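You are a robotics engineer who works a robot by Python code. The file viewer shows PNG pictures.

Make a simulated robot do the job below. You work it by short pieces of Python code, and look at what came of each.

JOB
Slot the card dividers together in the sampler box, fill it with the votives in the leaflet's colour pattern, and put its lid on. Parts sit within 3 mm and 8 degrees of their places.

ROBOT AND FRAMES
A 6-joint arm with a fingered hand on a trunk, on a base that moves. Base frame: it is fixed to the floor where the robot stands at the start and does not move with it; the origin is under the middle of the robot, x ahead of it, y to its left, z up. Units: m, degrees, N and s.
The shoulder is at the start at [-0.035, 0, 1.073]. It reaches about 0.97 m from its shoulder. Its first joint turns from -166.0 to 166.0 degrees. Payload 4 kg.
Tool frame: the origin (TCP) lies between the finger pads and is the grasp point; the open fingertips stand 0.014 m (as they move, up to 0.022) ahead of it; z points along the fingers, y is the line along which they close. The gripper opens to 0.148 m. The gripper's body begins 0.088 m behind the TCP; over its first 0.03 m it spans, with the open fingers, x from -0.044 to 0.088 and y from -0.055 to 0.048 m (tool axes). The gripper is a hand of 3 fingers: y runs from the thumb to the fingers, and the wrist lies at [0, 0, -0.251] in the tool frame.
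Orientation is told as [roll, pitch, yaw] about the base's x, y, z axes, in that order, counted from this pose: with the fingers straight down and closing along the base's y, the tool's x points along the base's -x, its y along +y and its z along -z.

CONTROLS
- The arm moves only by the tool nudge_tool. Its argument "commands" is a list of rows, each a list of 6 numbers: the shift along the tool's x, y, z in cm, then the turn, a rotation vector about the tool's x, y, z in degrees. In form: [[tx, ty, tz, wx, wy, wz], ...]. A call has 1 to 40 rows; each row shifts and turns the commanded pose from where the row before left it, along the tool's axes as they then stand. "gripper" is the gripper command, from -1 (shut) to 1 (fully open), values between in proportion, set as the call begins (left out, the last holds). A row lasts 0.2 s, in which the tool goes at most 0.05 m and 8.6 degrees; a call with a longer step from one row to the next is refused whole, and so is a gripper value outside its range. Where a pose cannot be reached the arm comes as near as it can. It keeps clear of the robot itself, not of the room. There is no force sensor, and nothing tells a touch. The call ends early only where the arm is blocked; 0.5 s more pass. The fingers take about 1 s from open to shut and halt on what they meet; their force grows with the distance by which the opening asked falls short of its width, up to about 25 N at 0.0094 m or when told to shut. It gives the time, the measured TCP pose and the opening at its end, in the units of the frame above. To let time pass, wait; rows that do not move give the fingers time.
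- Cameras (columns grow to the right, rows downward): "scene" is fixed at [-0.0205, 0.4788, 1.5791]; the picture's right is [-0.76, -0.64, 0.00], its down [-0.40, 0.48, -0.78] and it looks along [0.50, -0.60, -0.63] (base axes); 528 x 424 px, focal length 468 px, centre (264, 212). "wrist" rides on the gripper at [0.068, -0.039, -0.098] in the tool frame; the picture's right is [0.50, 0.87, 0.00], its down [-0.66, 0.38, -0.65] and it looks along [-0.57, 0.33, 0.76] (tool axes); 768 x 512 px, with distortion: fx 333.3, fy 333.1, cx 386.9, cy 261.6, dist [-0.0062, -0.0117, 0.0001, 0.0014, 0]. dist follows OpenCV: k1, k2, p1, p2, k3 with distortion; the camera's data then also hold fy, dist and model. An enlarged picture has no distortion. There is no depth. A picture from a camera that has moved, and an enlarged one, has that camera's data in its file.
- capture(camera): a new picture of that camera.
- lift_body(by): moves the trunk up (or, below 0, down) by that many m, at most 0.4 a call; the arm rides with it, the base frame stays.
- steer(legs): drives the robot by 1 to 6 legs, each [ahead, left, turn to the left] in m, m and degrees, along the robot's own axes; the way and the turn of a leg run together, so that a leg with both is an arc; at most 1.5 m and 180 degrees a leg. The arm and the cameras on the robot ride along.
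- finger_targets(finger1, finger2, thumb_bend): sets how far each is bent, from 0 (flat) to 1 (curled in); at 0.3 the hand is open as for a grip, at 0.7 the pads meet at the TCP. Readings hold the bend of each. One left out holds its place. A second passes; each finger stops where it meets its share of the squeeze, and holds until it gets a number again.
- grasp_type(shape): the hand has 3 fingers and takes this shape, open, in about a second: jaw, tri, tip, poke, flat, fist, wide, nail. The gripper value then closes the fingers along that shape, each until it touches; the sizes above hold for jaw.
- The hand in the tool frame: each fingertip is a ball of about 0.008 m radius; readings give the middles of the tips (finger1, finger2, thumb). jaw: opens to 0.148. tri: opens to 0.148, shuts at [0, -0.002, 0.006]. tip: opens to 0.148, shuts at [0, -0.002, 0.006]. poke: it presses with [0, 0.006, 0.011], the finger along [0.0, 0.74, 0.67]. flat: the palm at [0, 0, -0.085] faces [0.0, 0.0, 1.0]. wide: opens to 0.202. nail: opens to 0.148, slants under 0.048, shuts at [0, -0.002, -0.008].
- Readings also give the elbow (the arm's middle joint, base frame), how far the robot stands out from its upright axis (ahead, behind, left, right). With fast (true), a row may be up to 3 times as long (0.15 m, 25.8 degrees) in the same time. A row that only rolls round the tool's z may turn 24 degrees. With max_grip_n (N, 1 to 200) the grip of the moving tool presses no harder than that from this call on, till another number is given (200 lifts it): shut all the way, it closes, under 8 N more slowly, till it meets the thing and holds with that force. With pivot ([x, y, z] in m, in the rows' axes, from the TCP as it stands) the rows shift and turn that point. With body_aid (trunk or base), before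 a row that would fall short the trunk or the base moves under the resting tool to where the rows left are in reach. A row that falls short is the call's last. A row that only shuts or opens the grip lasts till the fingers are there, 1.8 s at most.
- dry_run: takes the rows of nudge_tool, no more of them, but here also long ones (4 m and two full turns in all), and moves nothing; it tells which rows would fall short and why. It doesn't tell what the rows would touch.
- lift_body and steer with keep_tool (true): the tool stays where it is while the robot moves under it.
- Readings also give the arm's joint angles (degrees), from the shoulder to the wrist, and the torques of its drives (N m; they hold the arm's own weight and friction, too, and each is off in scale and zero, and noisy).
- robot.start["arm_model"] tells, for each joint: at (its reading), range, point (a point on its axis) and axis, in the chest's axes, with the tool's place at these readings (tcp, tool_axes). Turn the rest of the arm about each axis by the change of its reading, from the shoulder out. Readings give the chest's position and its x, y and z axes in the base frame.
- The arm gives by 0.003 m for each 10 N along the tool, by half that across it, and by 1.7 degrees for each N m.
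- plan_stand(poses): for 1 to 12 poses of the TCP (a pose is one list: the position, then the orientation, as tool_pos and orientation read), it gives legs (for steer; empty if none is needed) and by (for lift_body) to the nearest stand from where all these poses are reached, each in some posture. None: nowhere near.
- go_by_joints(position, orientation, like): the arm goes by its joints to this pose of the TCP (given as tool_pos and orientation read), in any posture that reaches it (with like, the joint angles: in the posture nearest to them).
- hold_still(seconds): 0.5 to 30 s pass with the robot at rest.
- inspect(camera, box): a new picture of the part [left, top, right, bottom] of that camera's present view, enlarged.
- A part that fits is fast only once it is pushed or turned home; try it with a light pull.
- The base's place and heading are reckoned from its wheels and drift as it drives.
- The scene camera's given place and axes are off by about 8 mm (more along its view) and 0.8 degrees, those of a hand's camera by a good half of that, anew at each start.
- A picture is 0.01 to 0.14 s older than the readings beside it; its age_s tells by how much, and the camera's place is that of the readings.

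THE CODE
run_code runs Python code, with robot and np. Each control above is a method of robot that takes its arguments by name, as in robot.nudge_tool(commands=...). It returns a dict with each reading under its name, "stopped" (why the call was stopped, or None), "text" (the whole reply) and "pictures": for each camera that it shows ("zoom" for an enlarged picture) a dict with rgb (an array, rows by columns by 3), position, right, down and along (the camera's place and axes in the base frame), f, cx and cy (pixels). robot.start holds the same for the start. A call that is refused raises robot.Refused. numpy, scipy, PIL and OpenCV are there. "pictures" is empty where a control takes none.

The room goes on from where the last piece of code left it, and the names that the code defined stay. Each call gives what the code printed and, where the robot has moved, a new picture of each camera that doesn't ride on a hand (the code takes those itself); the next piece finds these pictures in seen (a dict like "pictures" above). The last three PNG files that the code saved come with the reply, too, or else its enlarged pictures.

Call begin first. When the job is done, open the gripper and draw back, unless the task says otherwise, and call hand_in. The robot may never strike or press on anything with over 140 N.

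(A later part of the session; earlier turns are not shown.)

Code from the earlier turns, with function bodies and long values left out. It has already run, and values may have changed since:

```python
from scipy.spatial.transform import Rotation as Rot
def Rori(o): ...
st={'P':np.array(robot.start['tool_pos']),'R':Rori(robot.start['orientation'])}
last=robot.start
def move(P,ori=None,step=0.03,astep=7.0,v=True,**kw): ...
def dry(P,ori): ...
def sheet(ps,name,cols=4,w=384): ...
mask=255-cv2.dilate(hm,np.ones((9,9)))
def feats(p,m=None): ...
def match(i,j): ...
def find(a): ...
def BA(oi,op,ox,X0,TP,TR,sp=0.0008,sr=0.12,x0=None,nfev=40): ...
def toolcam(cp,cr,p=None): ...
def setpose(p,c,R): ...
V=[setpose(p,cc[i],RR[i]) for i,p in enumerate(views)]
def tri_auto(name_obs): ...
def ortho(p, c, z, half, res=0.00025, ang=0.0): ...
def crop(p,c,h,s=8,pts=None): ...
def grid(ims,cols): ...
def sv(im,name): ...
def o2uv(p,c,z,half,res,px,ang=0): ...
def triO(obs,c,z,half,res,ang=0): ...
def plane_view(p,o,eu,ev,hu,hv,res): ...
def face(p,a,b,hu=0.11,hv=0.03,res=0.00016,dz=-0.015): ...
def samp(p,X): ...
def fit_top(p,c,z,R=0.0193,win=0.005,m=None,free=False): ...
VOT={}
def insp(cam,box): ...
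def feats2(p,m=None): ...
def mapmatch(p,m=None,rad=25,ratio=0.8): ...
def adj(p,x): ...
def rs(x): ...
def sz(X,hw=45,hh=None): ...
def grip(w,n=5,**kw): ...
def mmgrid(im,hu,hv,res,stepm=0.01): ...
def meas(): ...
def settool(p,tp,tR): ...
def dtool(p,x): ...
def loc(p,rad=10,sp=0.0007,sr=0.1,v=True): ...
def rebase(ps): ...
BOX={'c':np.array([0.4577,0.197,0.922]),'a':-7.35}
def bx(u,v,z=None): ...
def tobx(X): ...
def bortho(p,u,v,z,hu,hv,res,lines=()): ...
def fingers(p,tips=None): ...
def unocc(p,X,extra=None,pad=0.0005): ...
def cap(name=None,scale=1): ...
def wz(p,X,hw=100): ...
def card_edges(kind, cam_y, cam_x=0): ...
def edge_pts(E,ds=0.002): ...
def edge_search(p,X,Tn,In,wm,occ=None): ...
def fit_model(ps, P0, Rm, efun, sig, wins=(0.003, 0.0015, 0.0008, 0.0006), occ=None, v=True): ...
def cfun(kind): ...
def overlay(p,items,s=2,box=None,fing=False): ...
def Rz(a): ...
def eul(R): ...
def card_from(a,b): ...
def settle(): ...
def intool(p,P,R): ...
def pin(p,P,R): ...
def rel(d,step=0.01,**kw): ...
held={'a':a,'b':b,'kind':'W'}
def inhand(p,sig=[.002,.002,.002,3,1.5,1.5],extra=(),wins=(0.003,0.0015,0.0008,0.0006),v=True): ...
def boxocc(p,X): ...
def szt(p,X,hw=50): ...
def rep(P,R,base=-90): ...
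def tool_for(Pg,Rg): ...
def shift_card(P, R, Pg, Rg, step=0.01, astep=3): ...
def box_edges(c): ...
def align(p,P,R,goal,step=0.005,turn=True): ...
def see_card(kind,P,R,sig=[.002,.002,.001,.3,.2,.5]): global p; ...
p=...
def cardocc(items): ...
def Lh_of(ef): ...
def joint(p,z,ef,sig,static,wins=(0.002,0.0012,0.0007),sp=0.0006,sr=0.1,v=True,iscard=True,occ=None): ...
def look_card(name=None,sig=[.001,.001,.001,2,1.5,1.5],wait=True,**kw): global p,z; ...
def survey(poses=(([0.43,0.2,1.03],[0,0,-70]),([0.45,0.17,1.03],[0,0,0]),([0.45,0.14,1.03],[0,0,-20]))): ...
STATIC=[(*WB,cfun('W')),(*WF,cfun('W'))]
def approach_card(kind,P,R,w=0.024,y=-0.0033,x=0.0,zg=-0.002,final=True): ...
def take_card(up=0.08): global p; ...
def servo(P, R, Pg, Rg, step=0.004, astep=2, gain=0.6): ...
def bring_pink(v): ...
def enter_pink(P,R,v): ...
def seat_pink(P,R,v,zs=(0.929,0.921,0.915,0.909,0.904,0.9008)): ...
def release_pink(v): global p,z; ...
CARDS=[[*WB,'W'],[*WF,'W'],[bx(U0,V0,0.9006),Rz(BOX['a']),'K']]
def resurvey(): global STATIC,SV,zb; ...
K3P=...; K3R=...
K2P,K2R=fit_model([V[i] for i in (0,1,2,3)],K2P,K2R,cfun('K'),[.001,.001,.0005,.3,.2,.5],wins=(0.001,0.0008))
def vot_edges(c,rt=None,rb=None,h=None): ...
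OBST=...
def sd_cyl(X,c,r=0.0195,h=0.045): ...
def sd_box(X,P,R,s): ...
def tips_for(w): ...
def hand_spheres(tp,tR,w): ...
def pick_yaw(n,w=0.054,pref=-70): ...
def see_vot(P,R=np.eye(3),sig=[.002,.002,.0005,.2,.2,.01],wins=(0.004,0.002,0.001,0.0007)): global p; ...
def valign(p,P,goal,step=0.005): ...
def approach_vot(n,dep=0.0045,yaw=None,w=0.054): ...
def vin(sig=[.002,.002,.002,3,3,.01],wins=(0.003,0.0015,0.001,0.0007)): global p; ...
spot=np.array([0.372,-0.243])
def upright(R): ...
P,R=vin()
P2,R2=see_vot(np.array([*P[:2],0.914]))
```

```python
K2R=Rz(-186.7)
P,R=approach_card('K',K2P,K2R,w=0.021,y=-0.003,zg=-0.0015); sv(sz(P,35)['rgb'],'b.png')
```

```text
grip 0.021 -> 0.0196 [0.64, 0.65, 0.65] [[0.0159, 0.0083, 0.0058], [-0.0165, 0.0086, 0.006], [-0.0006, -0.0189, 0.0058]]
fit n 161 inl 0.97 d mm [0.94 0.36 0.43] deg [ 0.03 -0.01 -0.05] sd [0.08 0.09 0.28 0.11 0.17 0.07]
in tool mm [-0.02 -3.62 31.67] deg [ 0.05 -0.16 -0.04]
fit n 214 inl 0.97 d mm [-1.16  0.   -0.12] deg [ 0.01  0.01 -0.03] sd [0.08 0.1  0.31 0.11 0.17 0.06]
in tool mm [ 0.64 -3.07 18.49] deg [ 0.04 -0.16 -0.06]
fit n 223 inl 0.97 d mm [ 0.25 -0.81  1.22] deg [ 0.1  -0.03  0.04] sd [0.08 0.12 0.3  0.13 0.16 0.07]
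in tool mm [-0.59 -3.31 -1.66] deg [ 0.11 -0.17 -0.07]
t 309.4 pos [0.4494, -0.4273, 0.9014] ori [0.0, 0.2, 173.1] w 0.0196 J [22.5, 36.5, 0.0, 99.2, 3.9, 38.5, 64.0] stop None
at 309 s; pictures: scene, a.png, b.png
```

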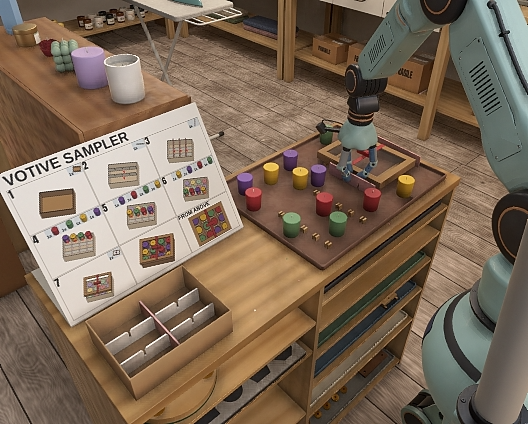

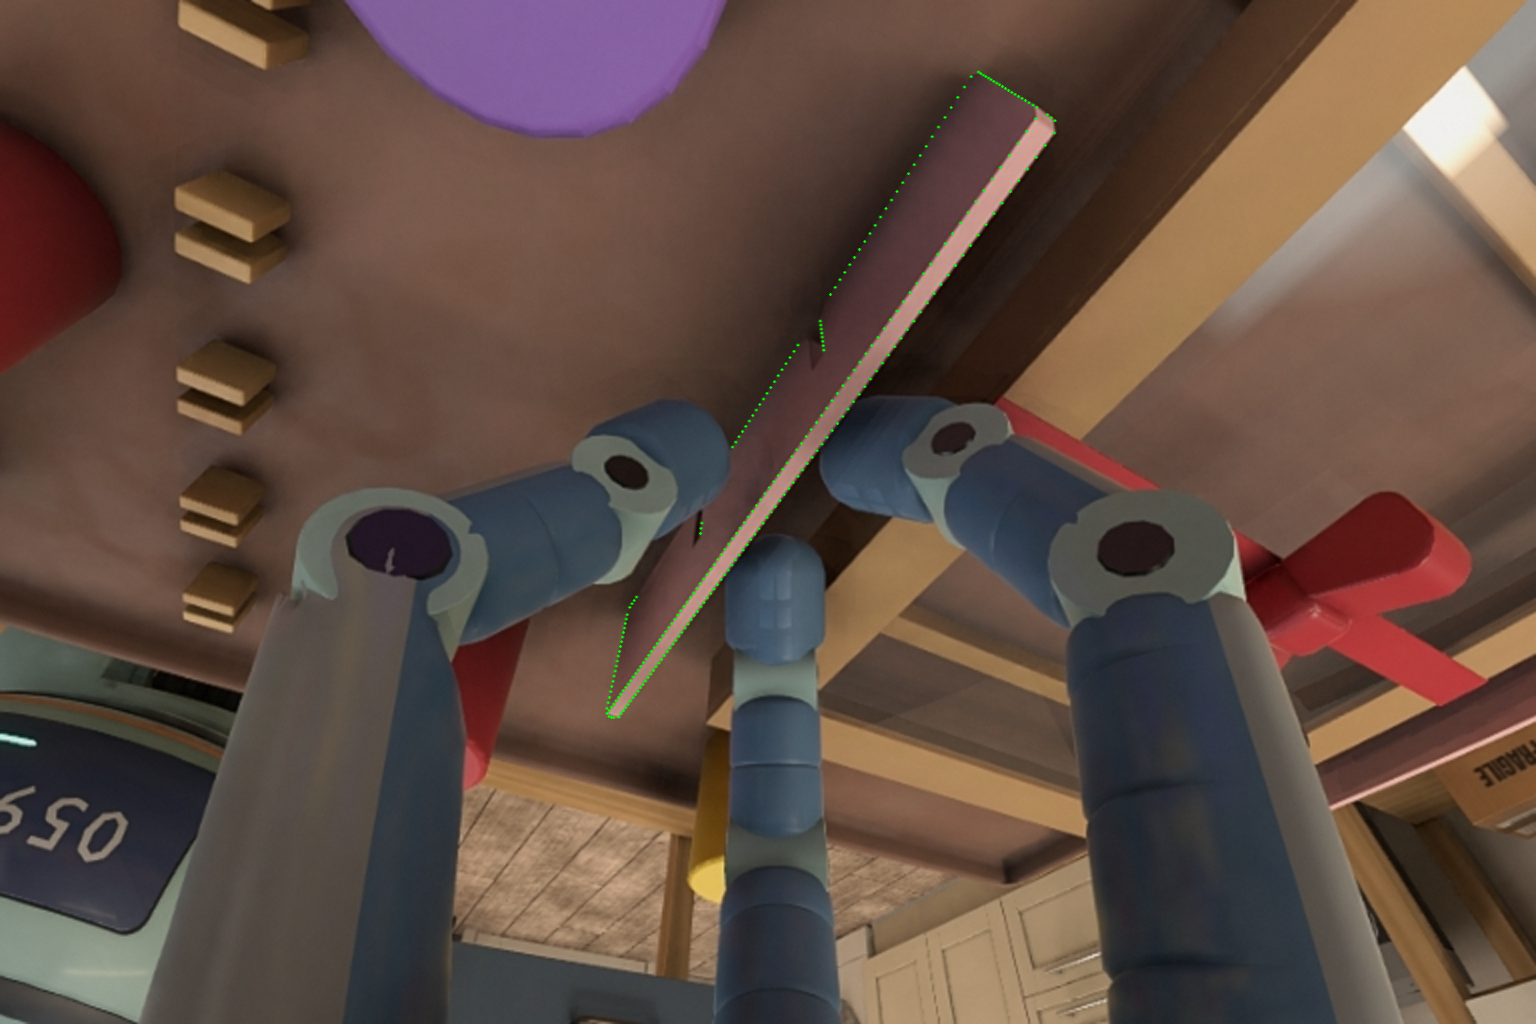

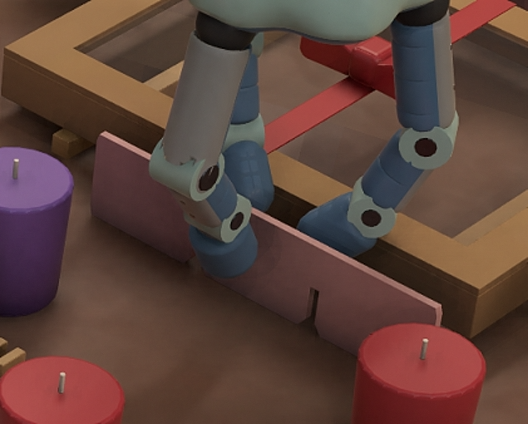

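```python
P,R=take_card(up=0.09); del OBST['K2']
move([0.43,-0.25,1.005],[0,0,-120],step=0.02,astep=6,v=False)
U0=0.0003; V0=0.0003
P,R=bring_pink(V0+0.05)
```

```text
grip 0 -> 0.0033 [0.7, 0.7, 0.69] [[0.0062, 0.0045, 0.0049], [-0.0062, 0.0054, 0.0048], [-0.0002, -0.0091, 0.006]]
fit n 190 inl 0.98 d mm [-0.13  0.23  0.59] deg [ 3.74 -0.33 -0.06] sd [0.11 0.15 0.37 0.15 0.3  0.11]
in tool mm [-0.46 -3.08 -2.24] deg [ 3.85 -0.5  -0.13]
fit n 184 inl 0.97 d mm [ 0.02 -0.03  0.07] deg [-0.1   0.08  0.04] sd [0.12 0.14 0.41 0.17 0.32 0.1 ]
in tool mm [-0.48 -3.11 -2.32] deg [ 3.74 -0.42 -0.09]
in tool mm [-0.42 -3.24 -2.59] deg [ 3.81 -0.4  -0.07]
in tool mm [-0.41 -3.24 -2.59] deg [ 3.8  -0.4  -0.07]
[[0.0062, 0.0045, 0.0049], [-0.0062, 0.0054, 0.0048], [-0.0002, -0.0091, 0.006]] 0.0033
t 325.0 pos [0.462, 0.2497, 0.9662] ori [-3.7, 0.4, 2.5] w 0.0034 J [-50.7, 48.0, 0.0, 66.4, -8.2, 64.9, -45.5] stop None
   err mm [-1.2949 -0.5097  1.0001]
joint [(212, 0.95), (175, 0.87), (146, 0.87), (168, 0.43), (117, 0.39)] nf 40 tool d [ 0.67 -0.45 -0.3 ] [-0.01 -0.03 -0.02] | in tool [-0.59 -3.56 -2.63] [5.05 0.43 0.11]
  box u,v,z mm -1.17 48.52 969.54  roll 1.20 pitch 0.88 yaw 10.11
joint [(205, 0.96), (170, 0.88), (171, 0.85), (168, 0.98), (108, 0.94)] nf 40 tool d [ 0.25 -0.23  0.58] [ 0.08 -0.07  0.  ] | in tool [-0.61 -3.56 -2.62] [5.08 0.4  0.1 ]
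  box u,v,z mm 0.63 50.26 962.31  roll 0.14 pitch 0.07 yaw 10.07
at 327 s; pictures: scene, a.png, b.png
```

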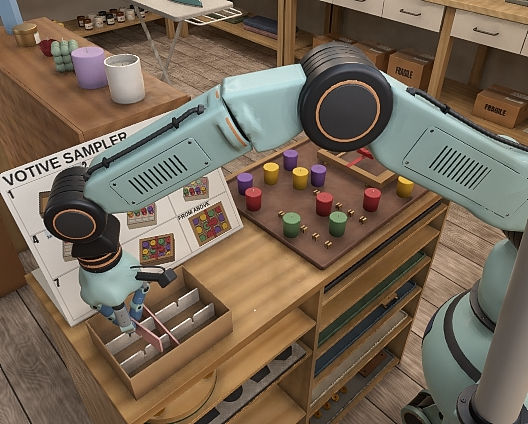

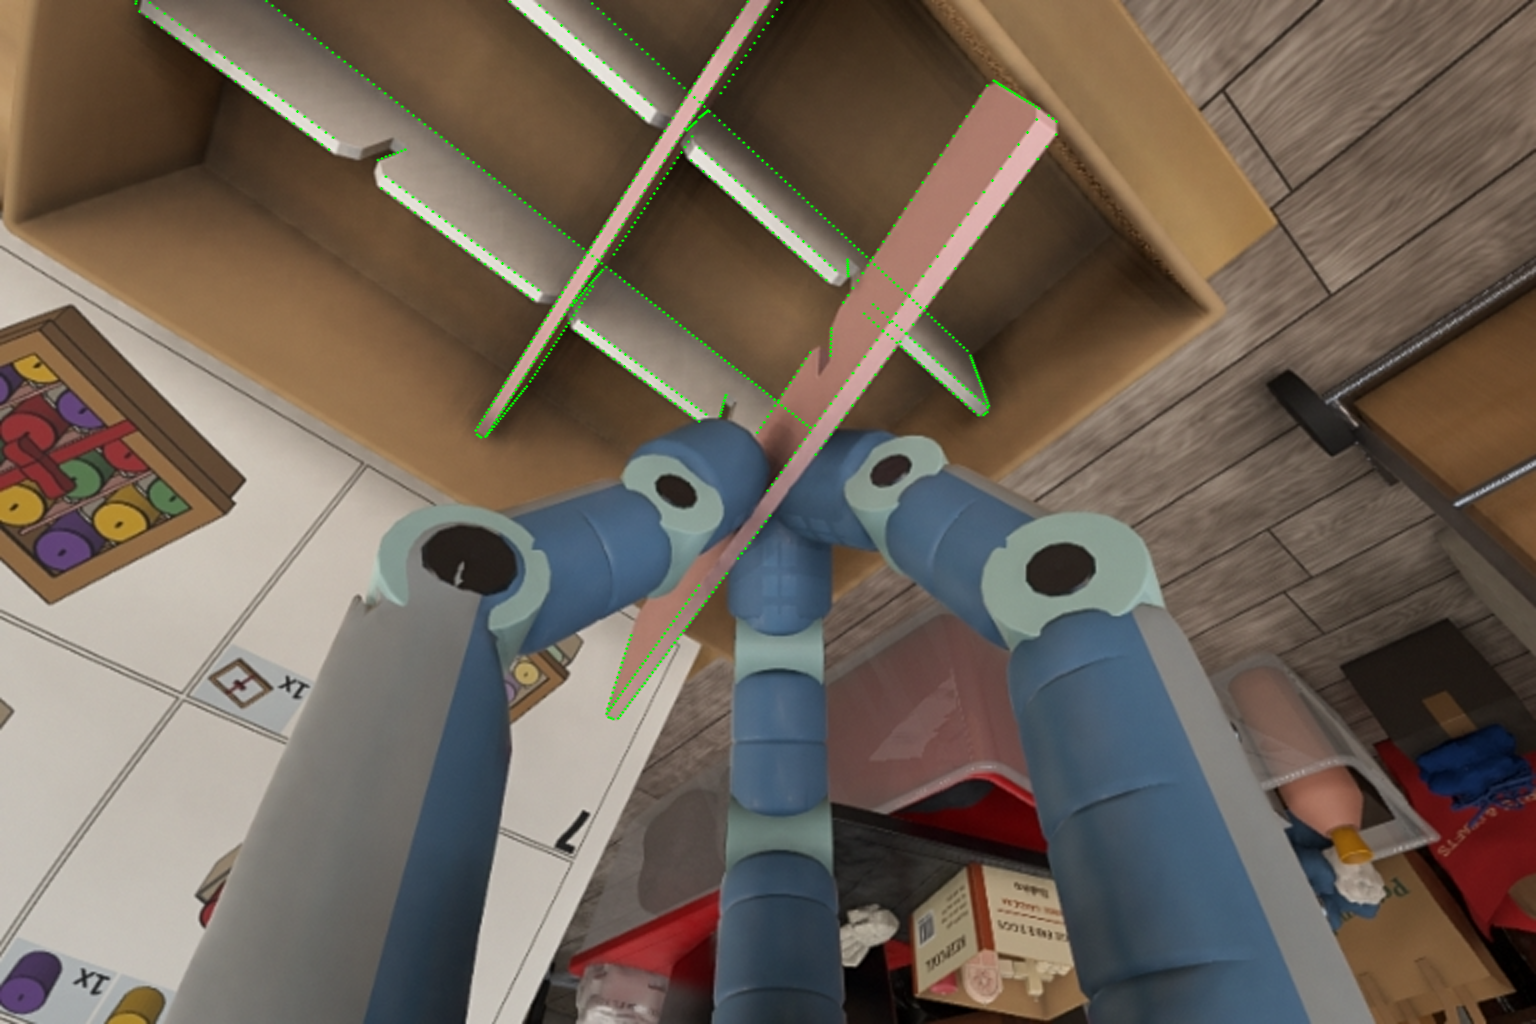

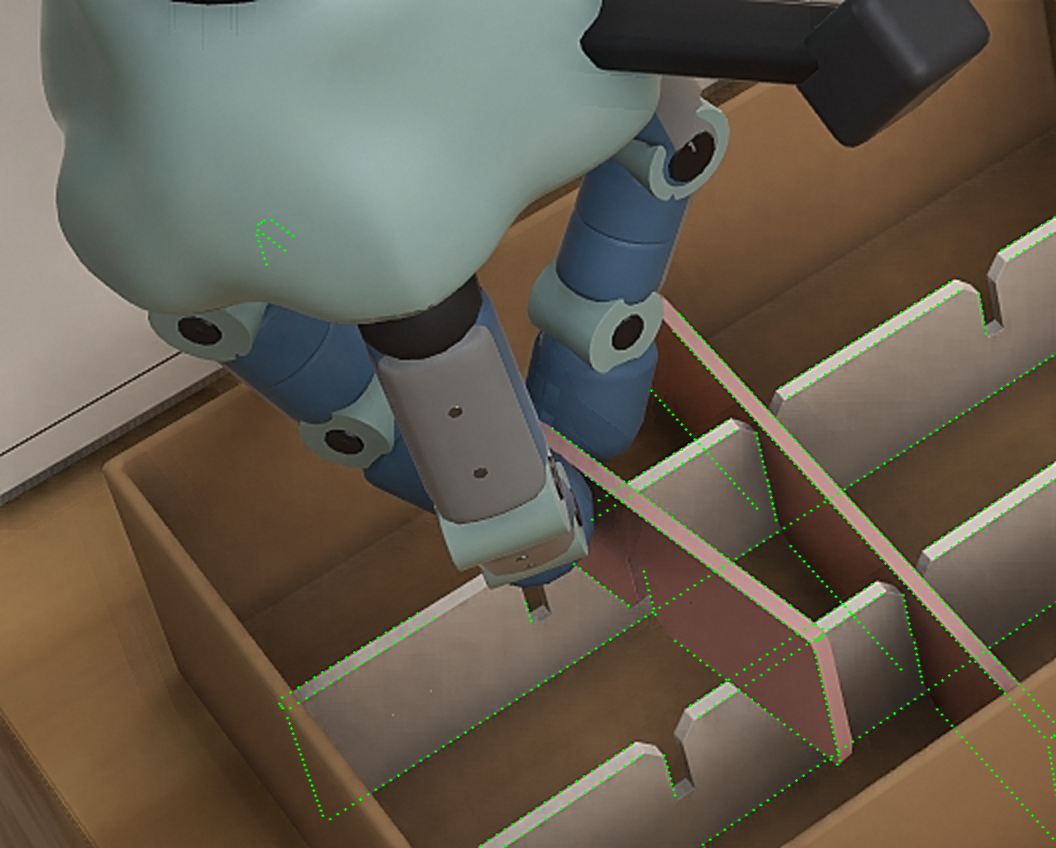

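```python
U0=0.0001
P,R=enter_pink(P,R,V0+0.05); P,R=seat_pink(P,R,V0+0.05,zs=(0.929,0.921,0.9135))
```

```text
joint [(189, 0.97), (176, 0.89), (175, 0.83), (177, 0.98), (104, 0.96)] nf 21 tool d [ 0.06 -0.91  0.69] [0.06 0.02 0.01] | in tool [-0.57 -3.56 -2.65] [5.12 0.24 0.05]
  box u,v,z mm -0.05 49.84 943.98  roll 0.18 pitch -0.07 yaw 10.04
joint [(199, 0.97), (202, 0.91), (147, 0.89), (184, 0.94), (120, 0.98)] nf 39 tool d [-0.54 -0.26 -0.61] [-0.01 -0.02  0.12] | in tool [-0.56 -3.51 -2.51] [5.15 0.12 0.19]
  box u,v,z mm 0.08 49.92 941.34  roll 0.13 pitch -0.19 yaw 0.39
joint [(193, 0.96), (204, 0.93), (138, 0.93), (180, 0.99), (118, 0.98)] nf 41 tool d [-0.64 -0.81 -0.55] [-0.01  0.04  0.13] | in tool [-0.57 -3.48 -2.42] [5.15 0.15 0.19]
  box u,v,z mm 0.02 49.96 936.62  roll 0.16 pitch -0.14 yaw 0.40
joint [(183, 0.97), (208, 0.91), (126, 0.95), (182, 0.99), (113, 0.96)] nf 39 tool d [-0.26 -0.37  0.03] [0.04 0.01 0.11] | in tool [-0.52 -3.5  -2.49] [5.2 0.1 0.2]
  box u,v,z mm 0.07 50.12 928.94  roll 0.17 pitch -0.19 yaw -0.09
joint [(175, 0.96), (211, 0.91), (119, 0.95), (183, 0.95), (95, 0.97)] nf 28 tool d [-0.    0.21 -0.65] [ 0.08 -0.01  0.06] | in tool [-0.51 -3.46 -2.4 ] [5.17 0.16 0.22]
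  box u,v,z mm 0.05 50.16 920.62  roll -0.22 pitch 0.21 yaw -0.07
joint [(161, 0.93), (199, 0.89), (114, 0.93), (182, 0.94), (87, 0.98)] nf 22 tool d [ 0.63 -0.07 -0.38] [ 0.05 -0.03  0.12] | in tool [-0.52 -3.42 -2.33] [5.18 0.2  0.25]
  box u,v,z mm -0.03 50.11 913.69  roll -0.22 pitch 0.29 yaw -0.07
at 337 s; pictures: scene, a.png, b.png
```

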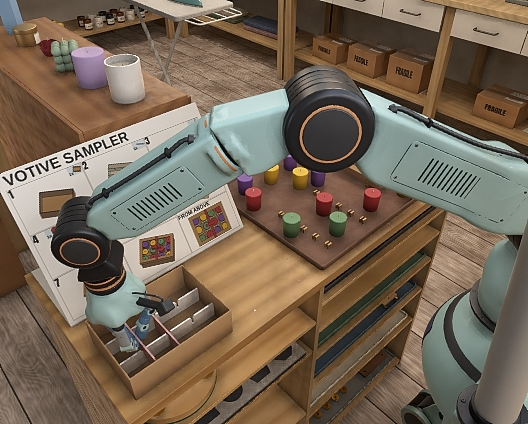

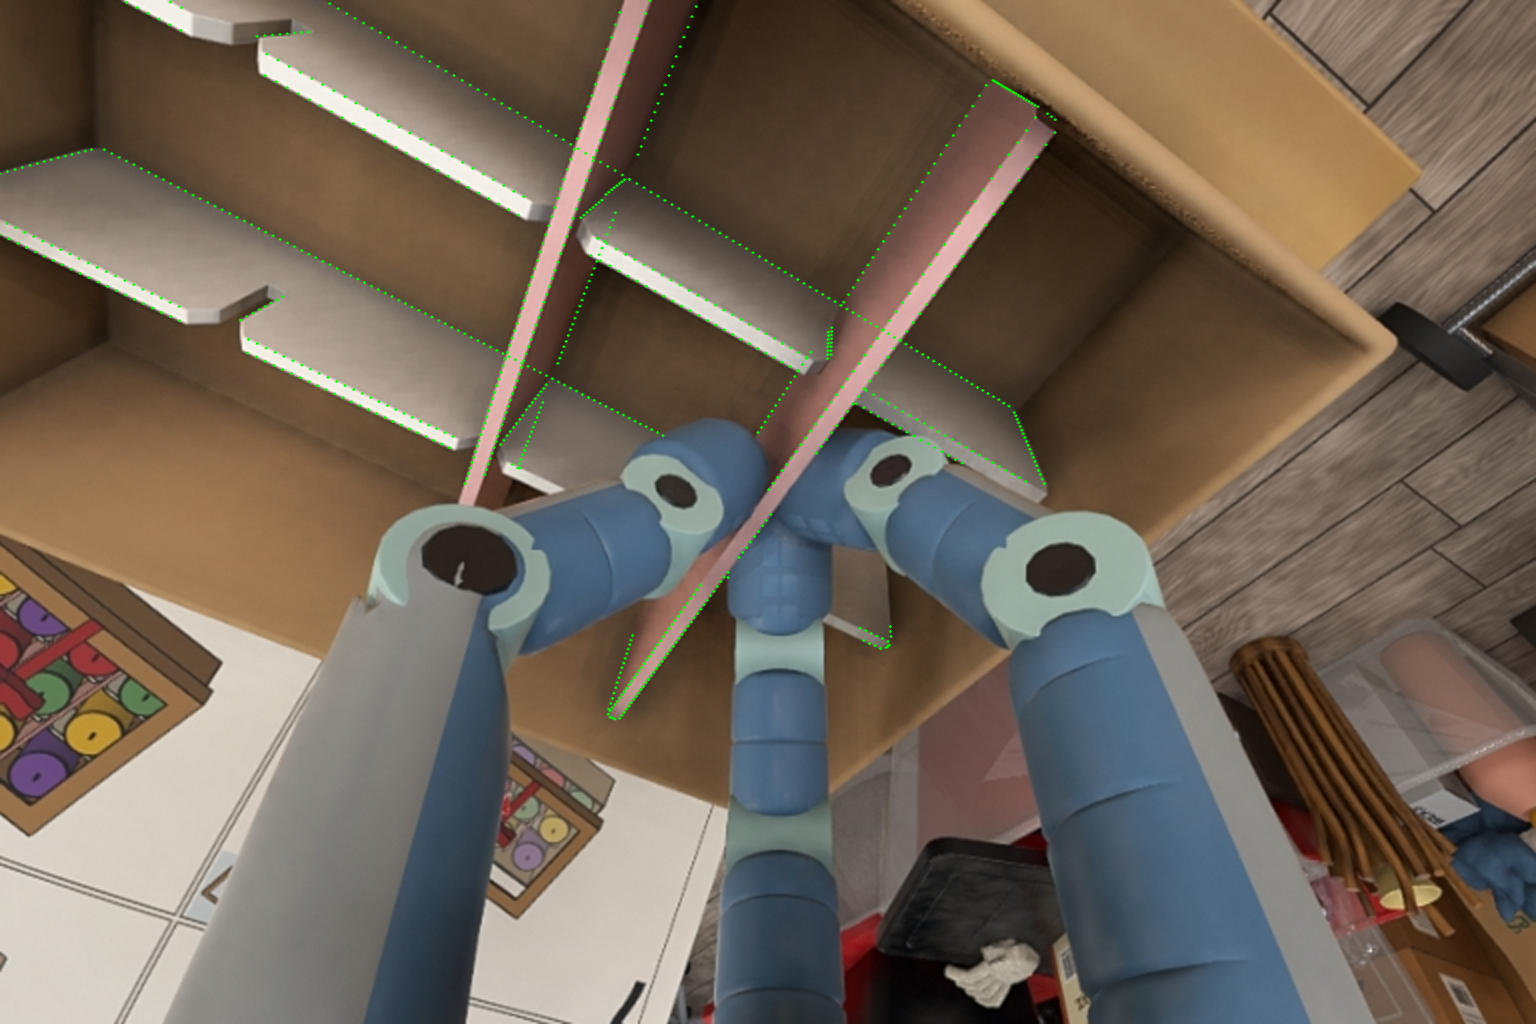

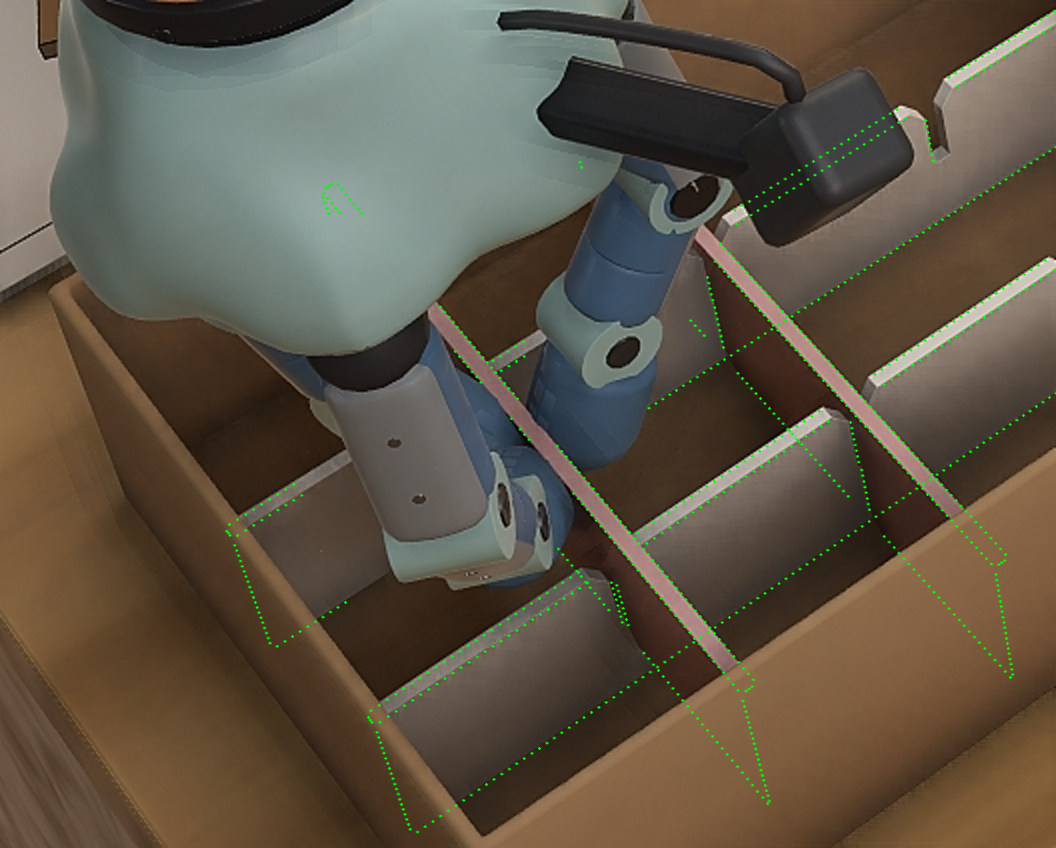

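```python
release_pink(V0+0.05); sv(overlay(p,STATIC+[(bx(U0,V0+0.05,0.9006),Rz(BOX['a']),cfun('K'))]),'c.png')
CARDS.append([bx(U0,V0+0.05,0.9006),Rz(BOX['a']),'K']); resurvey()
```

```text
grip 0.019 -> 0.0199 [0.65, 0.65, 0.64] [[0.0148, 0.0094, 0.0053], [-0.0145, 0.0096, 0.0055], [-0.0003, -0.0183, 0.0054]]
loc n 27 inl 15 med 0.55 d [ 0.94  0.15 -0.27] [0.02 0.03 0.04]
grip 0.1 -> 0.0985 [0.43, 0.43, 0.44] [[0.0496, 0.029, 0.0052], [-0.0498, 0.0301, 0.0061], [0.0, -0.0574, 0.0062]]
loc n 110 inl 96 med 0.31 d [ 0.33 -0.73  0.67] [ 0.04 -0.07 -0.1 ]
loc n 133 inl 115 med 0.31 d [ 0.47  0.16 -0.12] [-0.05  0.02  0.02]
loc n 99 inl 81 med 0.33 d [-0.05 -0.42  0.04] [-0.   -0.09 -0.03]
fit n 1115 inl 0.93 d mm [-0.02  0.28  0.16] deg [ 0.04  0.09 -0.02] sd [0.05 0.04 0.07 0.04 0.06 0.03]
  box u,v,z mm 25.33 0.36 900.75  roll 0.35 pitch 0.10 yaw -0.18
fit n 1061 inl 0.90 d mm [-0.06  0.07  0.11] deg [ 0.68  0.12 -0.12] sd [0.06 0.02 0.06 0.04 0.05 0.02]
  box u,v,z mm -24.48 0.32 900.56  roll 0.95 pitch 0.08 yaw 0.24
fit n 837 inl 0.80 d mm [0.52 0.2  0.01] deg [-0.78  0.03 -0.14] sd [0.08 0.01 0.05 0.08 0.06 0.02]
  box u,v,z mm 0.87 0.72 900.59  roll -0.10 pitch 0.20 yaw -0.01
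fit n 712 inl 0.85 d mm [0.89 0.71 0.02] deg [-3.28  0.19 -0.11] sd [0.09 0.01 0.05 0.07 0.06 0.02]
  box u,v,z mm 0.99 51.01 900.62  roll -3.28 pitch 0.19 yaw -0.12
at 351 s; pictures: scene, c.png, a.png, b.png
```

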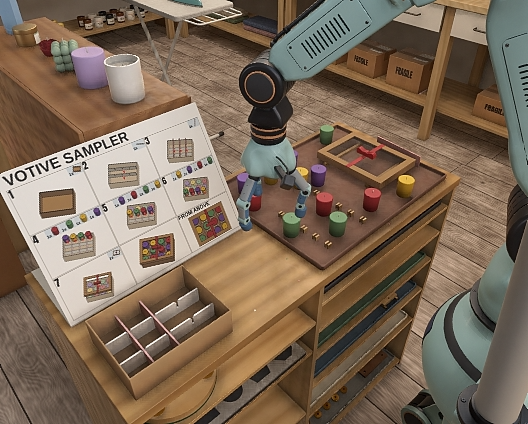

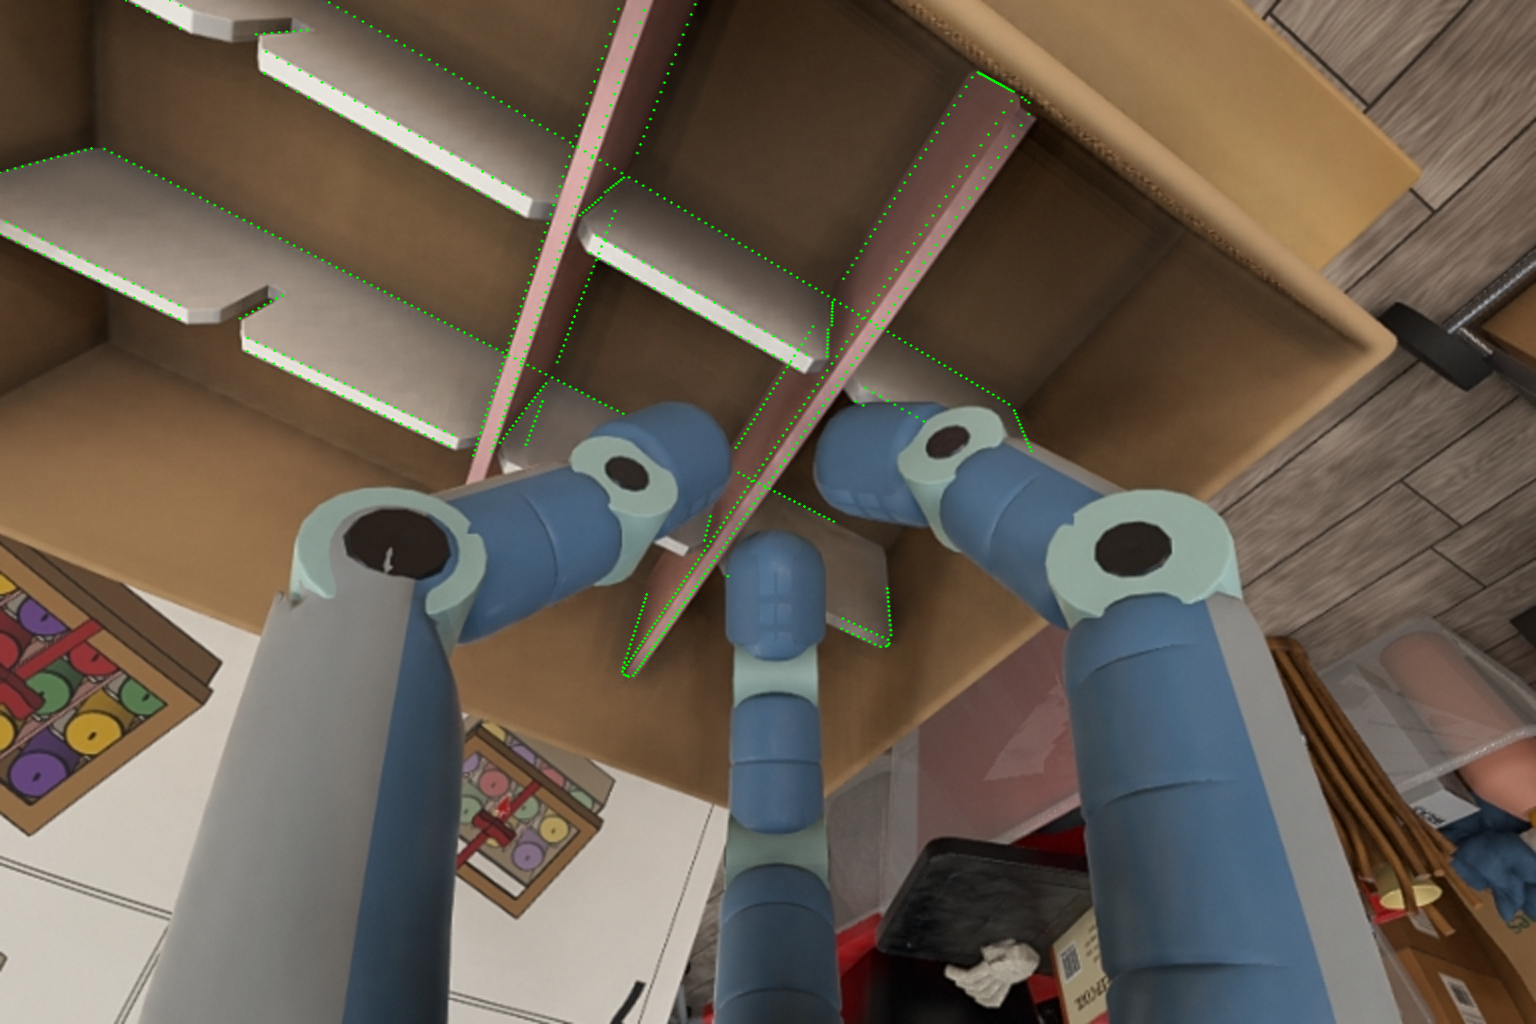

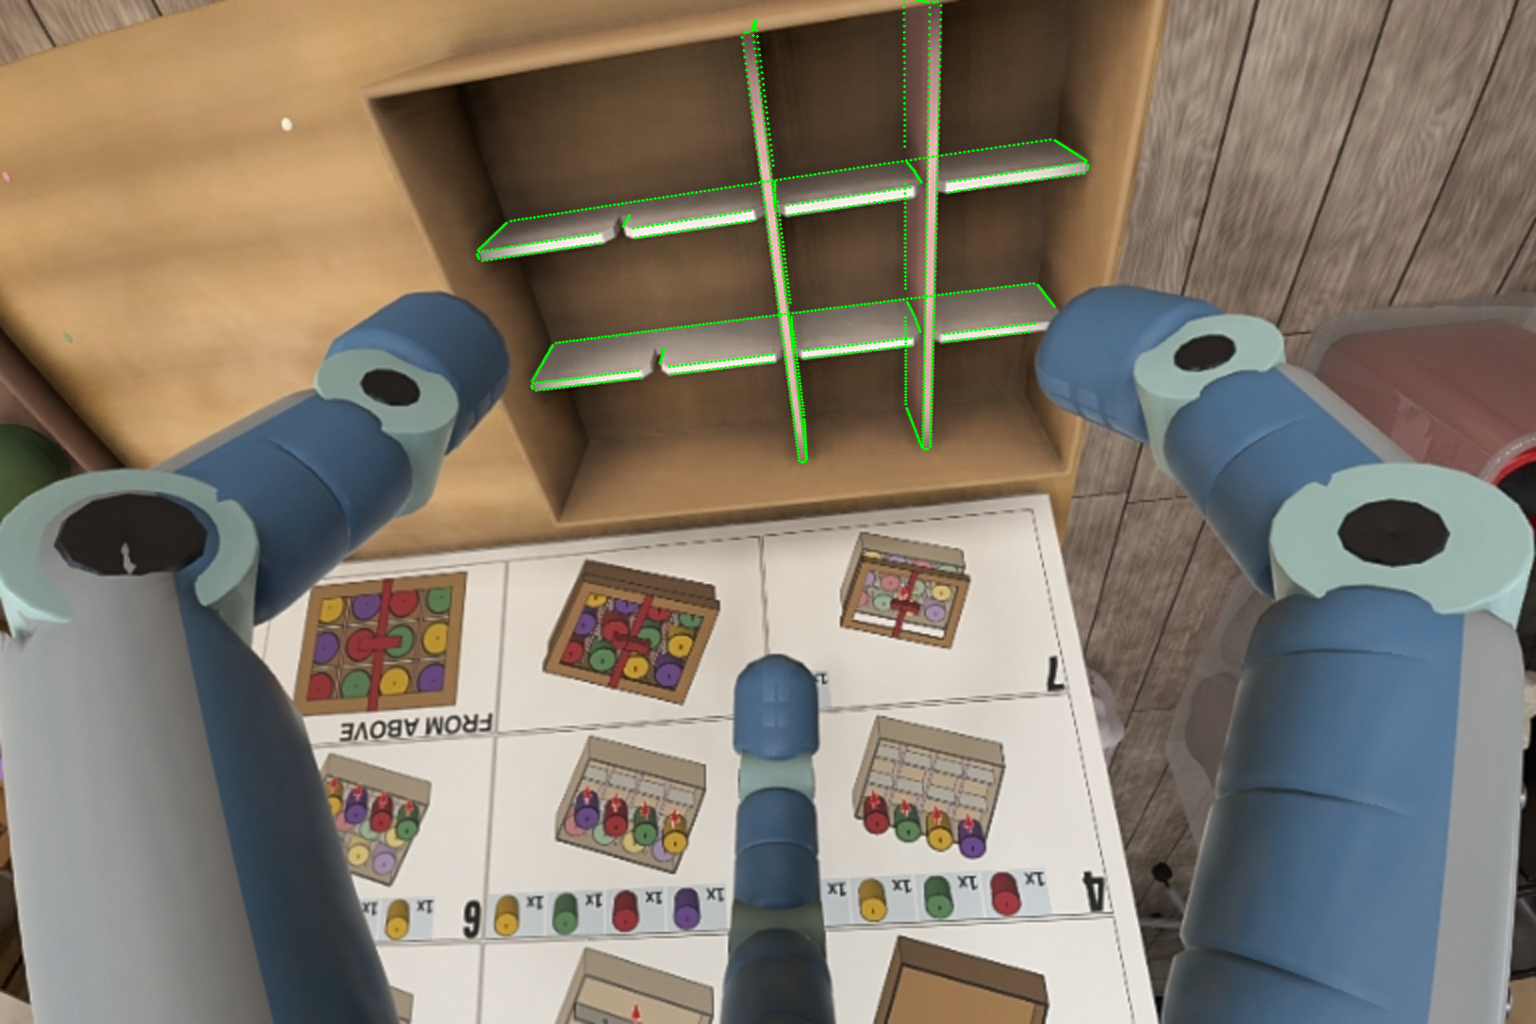

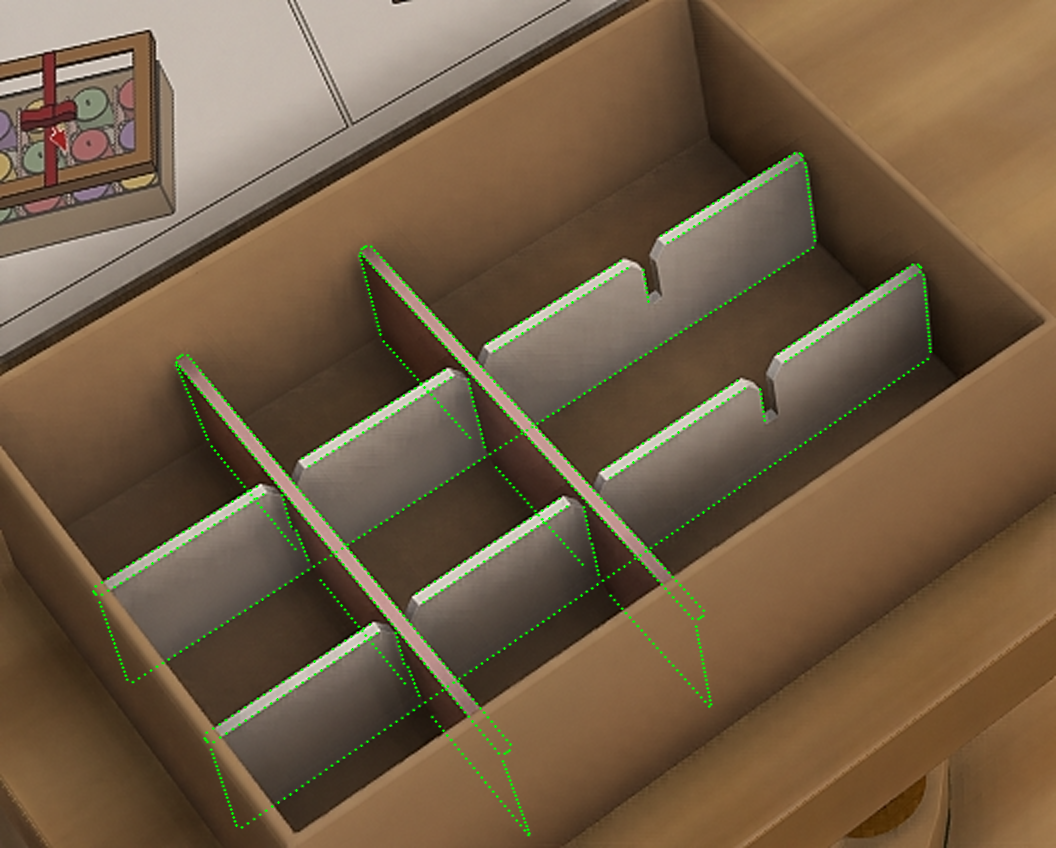

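```python
LV=[]
for P_,o in [([0.42,-0.50,1.02],[0,0,-60]),([0.45,-0.50,0.99],[0,0,-110]),([0.47,-0.51,0.99],[0,0,-150]),([0.46,-0.55,0.99],[0,0,-7])]:
    move(P_,o,v=False); settle(); LV.append(cap())
    LV[-1]['z']=wz(LV[-1],[0.4695,-0.5322,0.905],80)
sheet([q['z'] for q in LV],'a.png',2,768); sheet(LV,'b.png',2,768)
```

```text
at 365 s; pictures: scene, a.png, b.png
```

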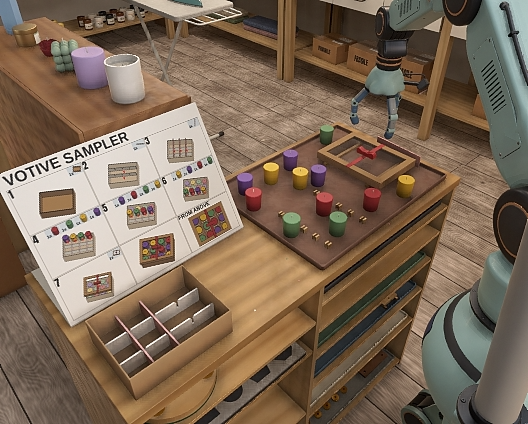

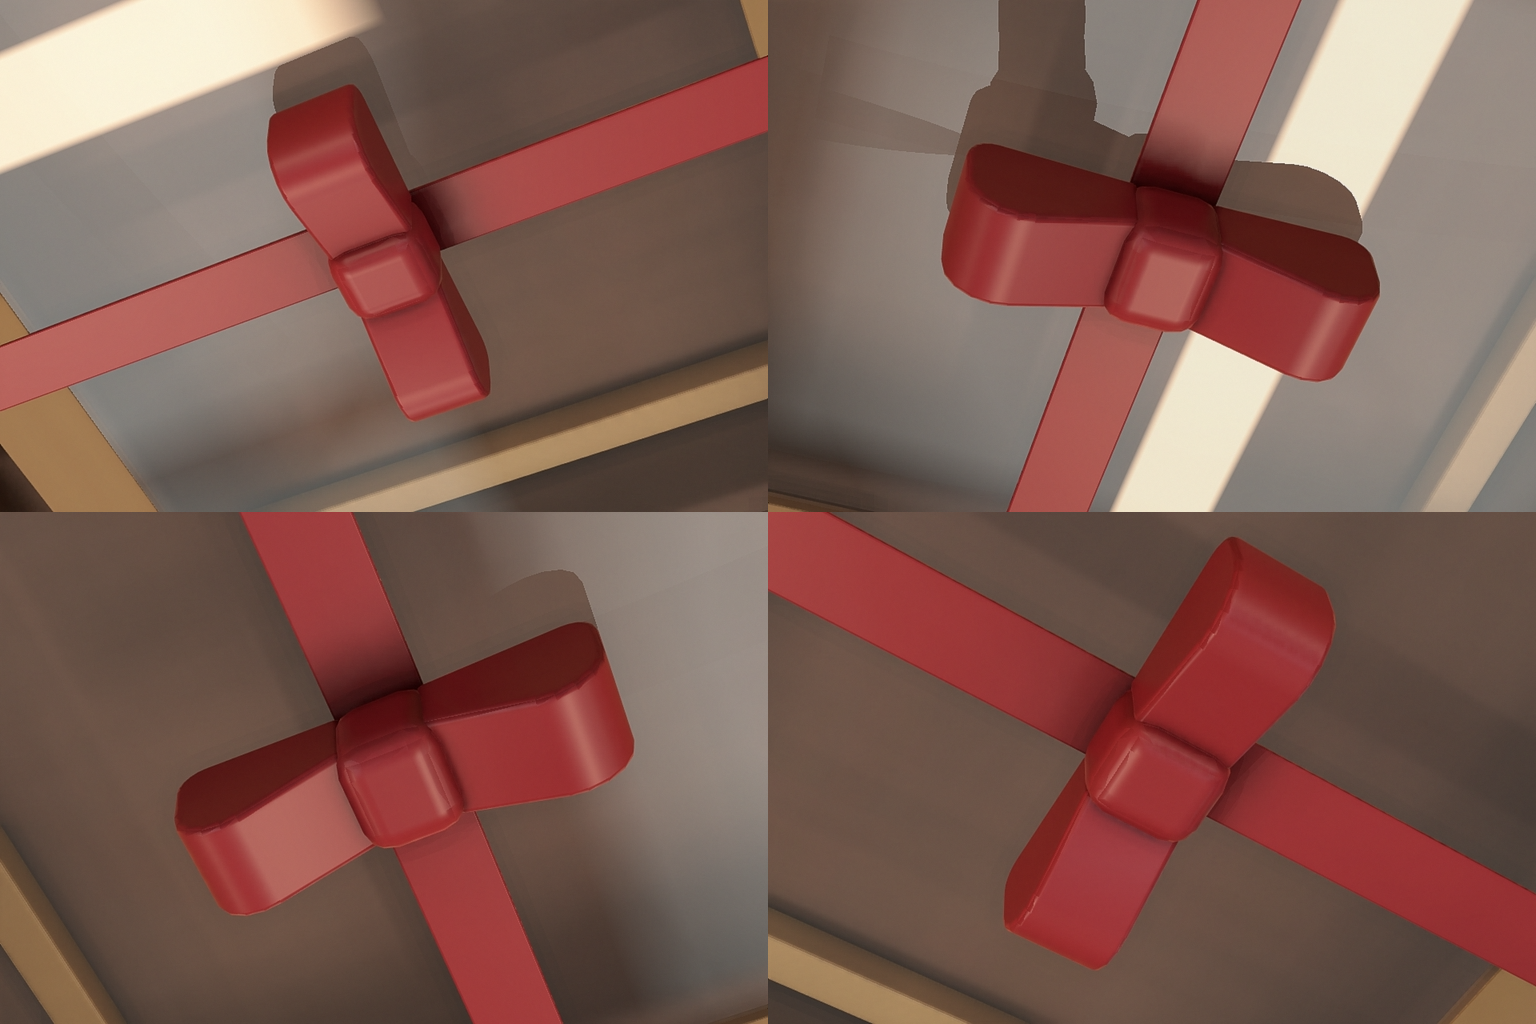

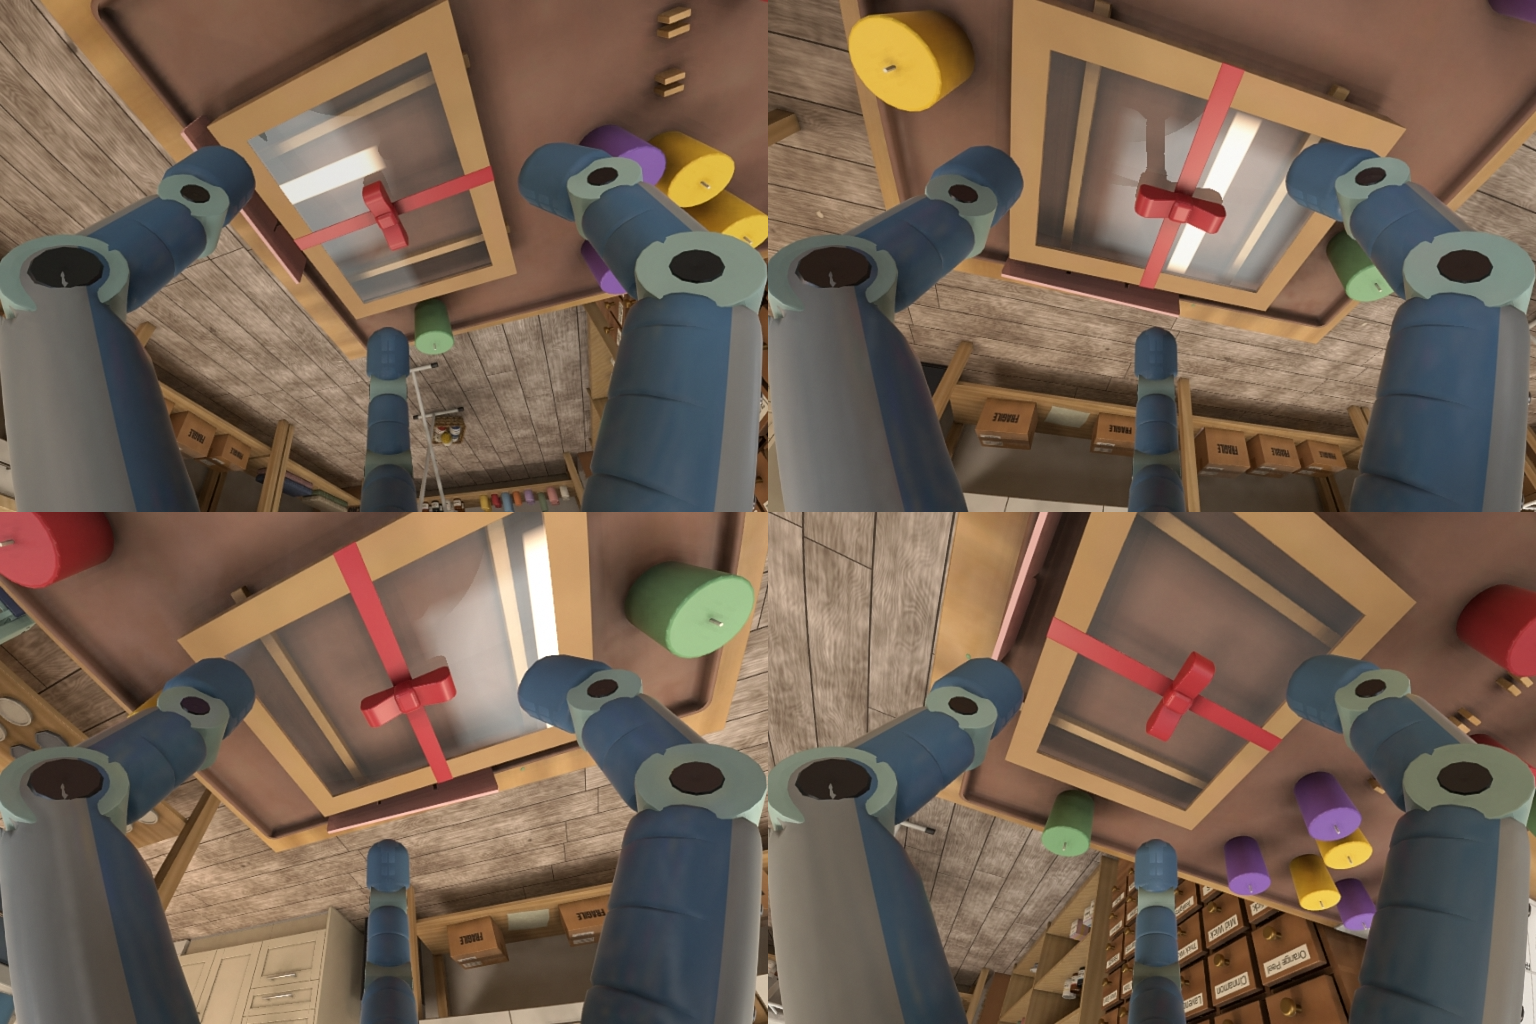

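```python
LD={'a':0.1045,'b':0.0795,'wa':0.0865,'wb':0.0615,'h':0.02}
def lid_edges(c,D=None):
    D=D or LD; a,b,wa,wb,h=[D[k] for k in('a','b','wa','wb','h')]; E=[]
    for s in(-1,1):
        E.append(([s*a,-b+.003,0],[s*a,b-.003,0],[-s*.001,0,0] if s*c[0]>a else None))
        E.append(([s*wa,-wb+.003,0],[s*wa,wb-.003,0],None))
        for t in(-1,1):
            E.append(([t*.01,s*b,0],[t*(a-.003),s*b,0],[0,-s*.001,0] if s*c[1]>b else None))
            E.append(([t*.01,s*wb,0],[t*(wa-.003),s*wb,0],None))
            E.append(([s*.006,t*.028,0.0005],[s*.006,t*(b-.002),0.0005],None))
        if s*c[0]>a+.02: E.append(([s*a,-b+.003,-h],[s*a,b-.003,-h],None))
        if s*c[1]>b+.02: E.append(([-a+.003,s*b,-h],[a-.003,s*b,-h],None))
    return E
LP,LR=np.array([0.4695,-0.5322,0.898]),Rz(-6.9)
for q in LV: q['tips']=np.array(last['fingertips'])
LP,LR=fit_model([V[i] for i in (0,1,2,3)]+LV,LP,LR,lid_edges,[.002,.002,.002,.3,.3,.5],wins=(0.003,0.0015,0.001)); print(LP,eul(LR))
sv(grid([overlay(q,[(LP,LR,lid_edges)],s=1) for q in LV],2),'b.png')
zl=sz(LP,60)
ims=[]
for q,s in ((LV[1]['z'],1),(LV[2]['z'],1),(LV[3]['z'],-1)):
    ims.append(mmgrid(plane_view(q,LP+LR@[0,s*0.006,0.01],LR[:,0],LR[:,2],0.04,0.02,0.0001),0.04,0.02,0.0001,0.005))
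ims.append(mmgrid(ortho(LV[0]['z'],LP,LP[2]+0.018,(0.02,0.04),0.0001,83.1),0.04,0.02,0.0001,0.005))
sv(grid(ims,2),'a.png')
sv(np.vstack([mmgrid(plane_view(zl,LP+LR@[0,0.0795,-0.015],LR[:,0],LR[:,2],0.115,0.025,0.0002),0.115,0.025,0.0002,0.005),mmgrid(plane_view(zl,LP+LR@[-0.1045,0,-0.015],LR[:,1],LR[:,2],0.115,0.025,0.0002),0.115,0.025,0.0002,0.005)]),'c.png')
```

```text
fit n 4967 inl 0.44 d mm [0.41 0.66 0.07] deg [-0.64 -0.19  0.23] sd [0.01 0.01 0.02 0.02 0.01 0.01]
[ 0.47   -0.5316  0.8981] [-0.6379 -0.1924 -6.6646]
at 365 s; pictures: b.png, a.png, c.png
```

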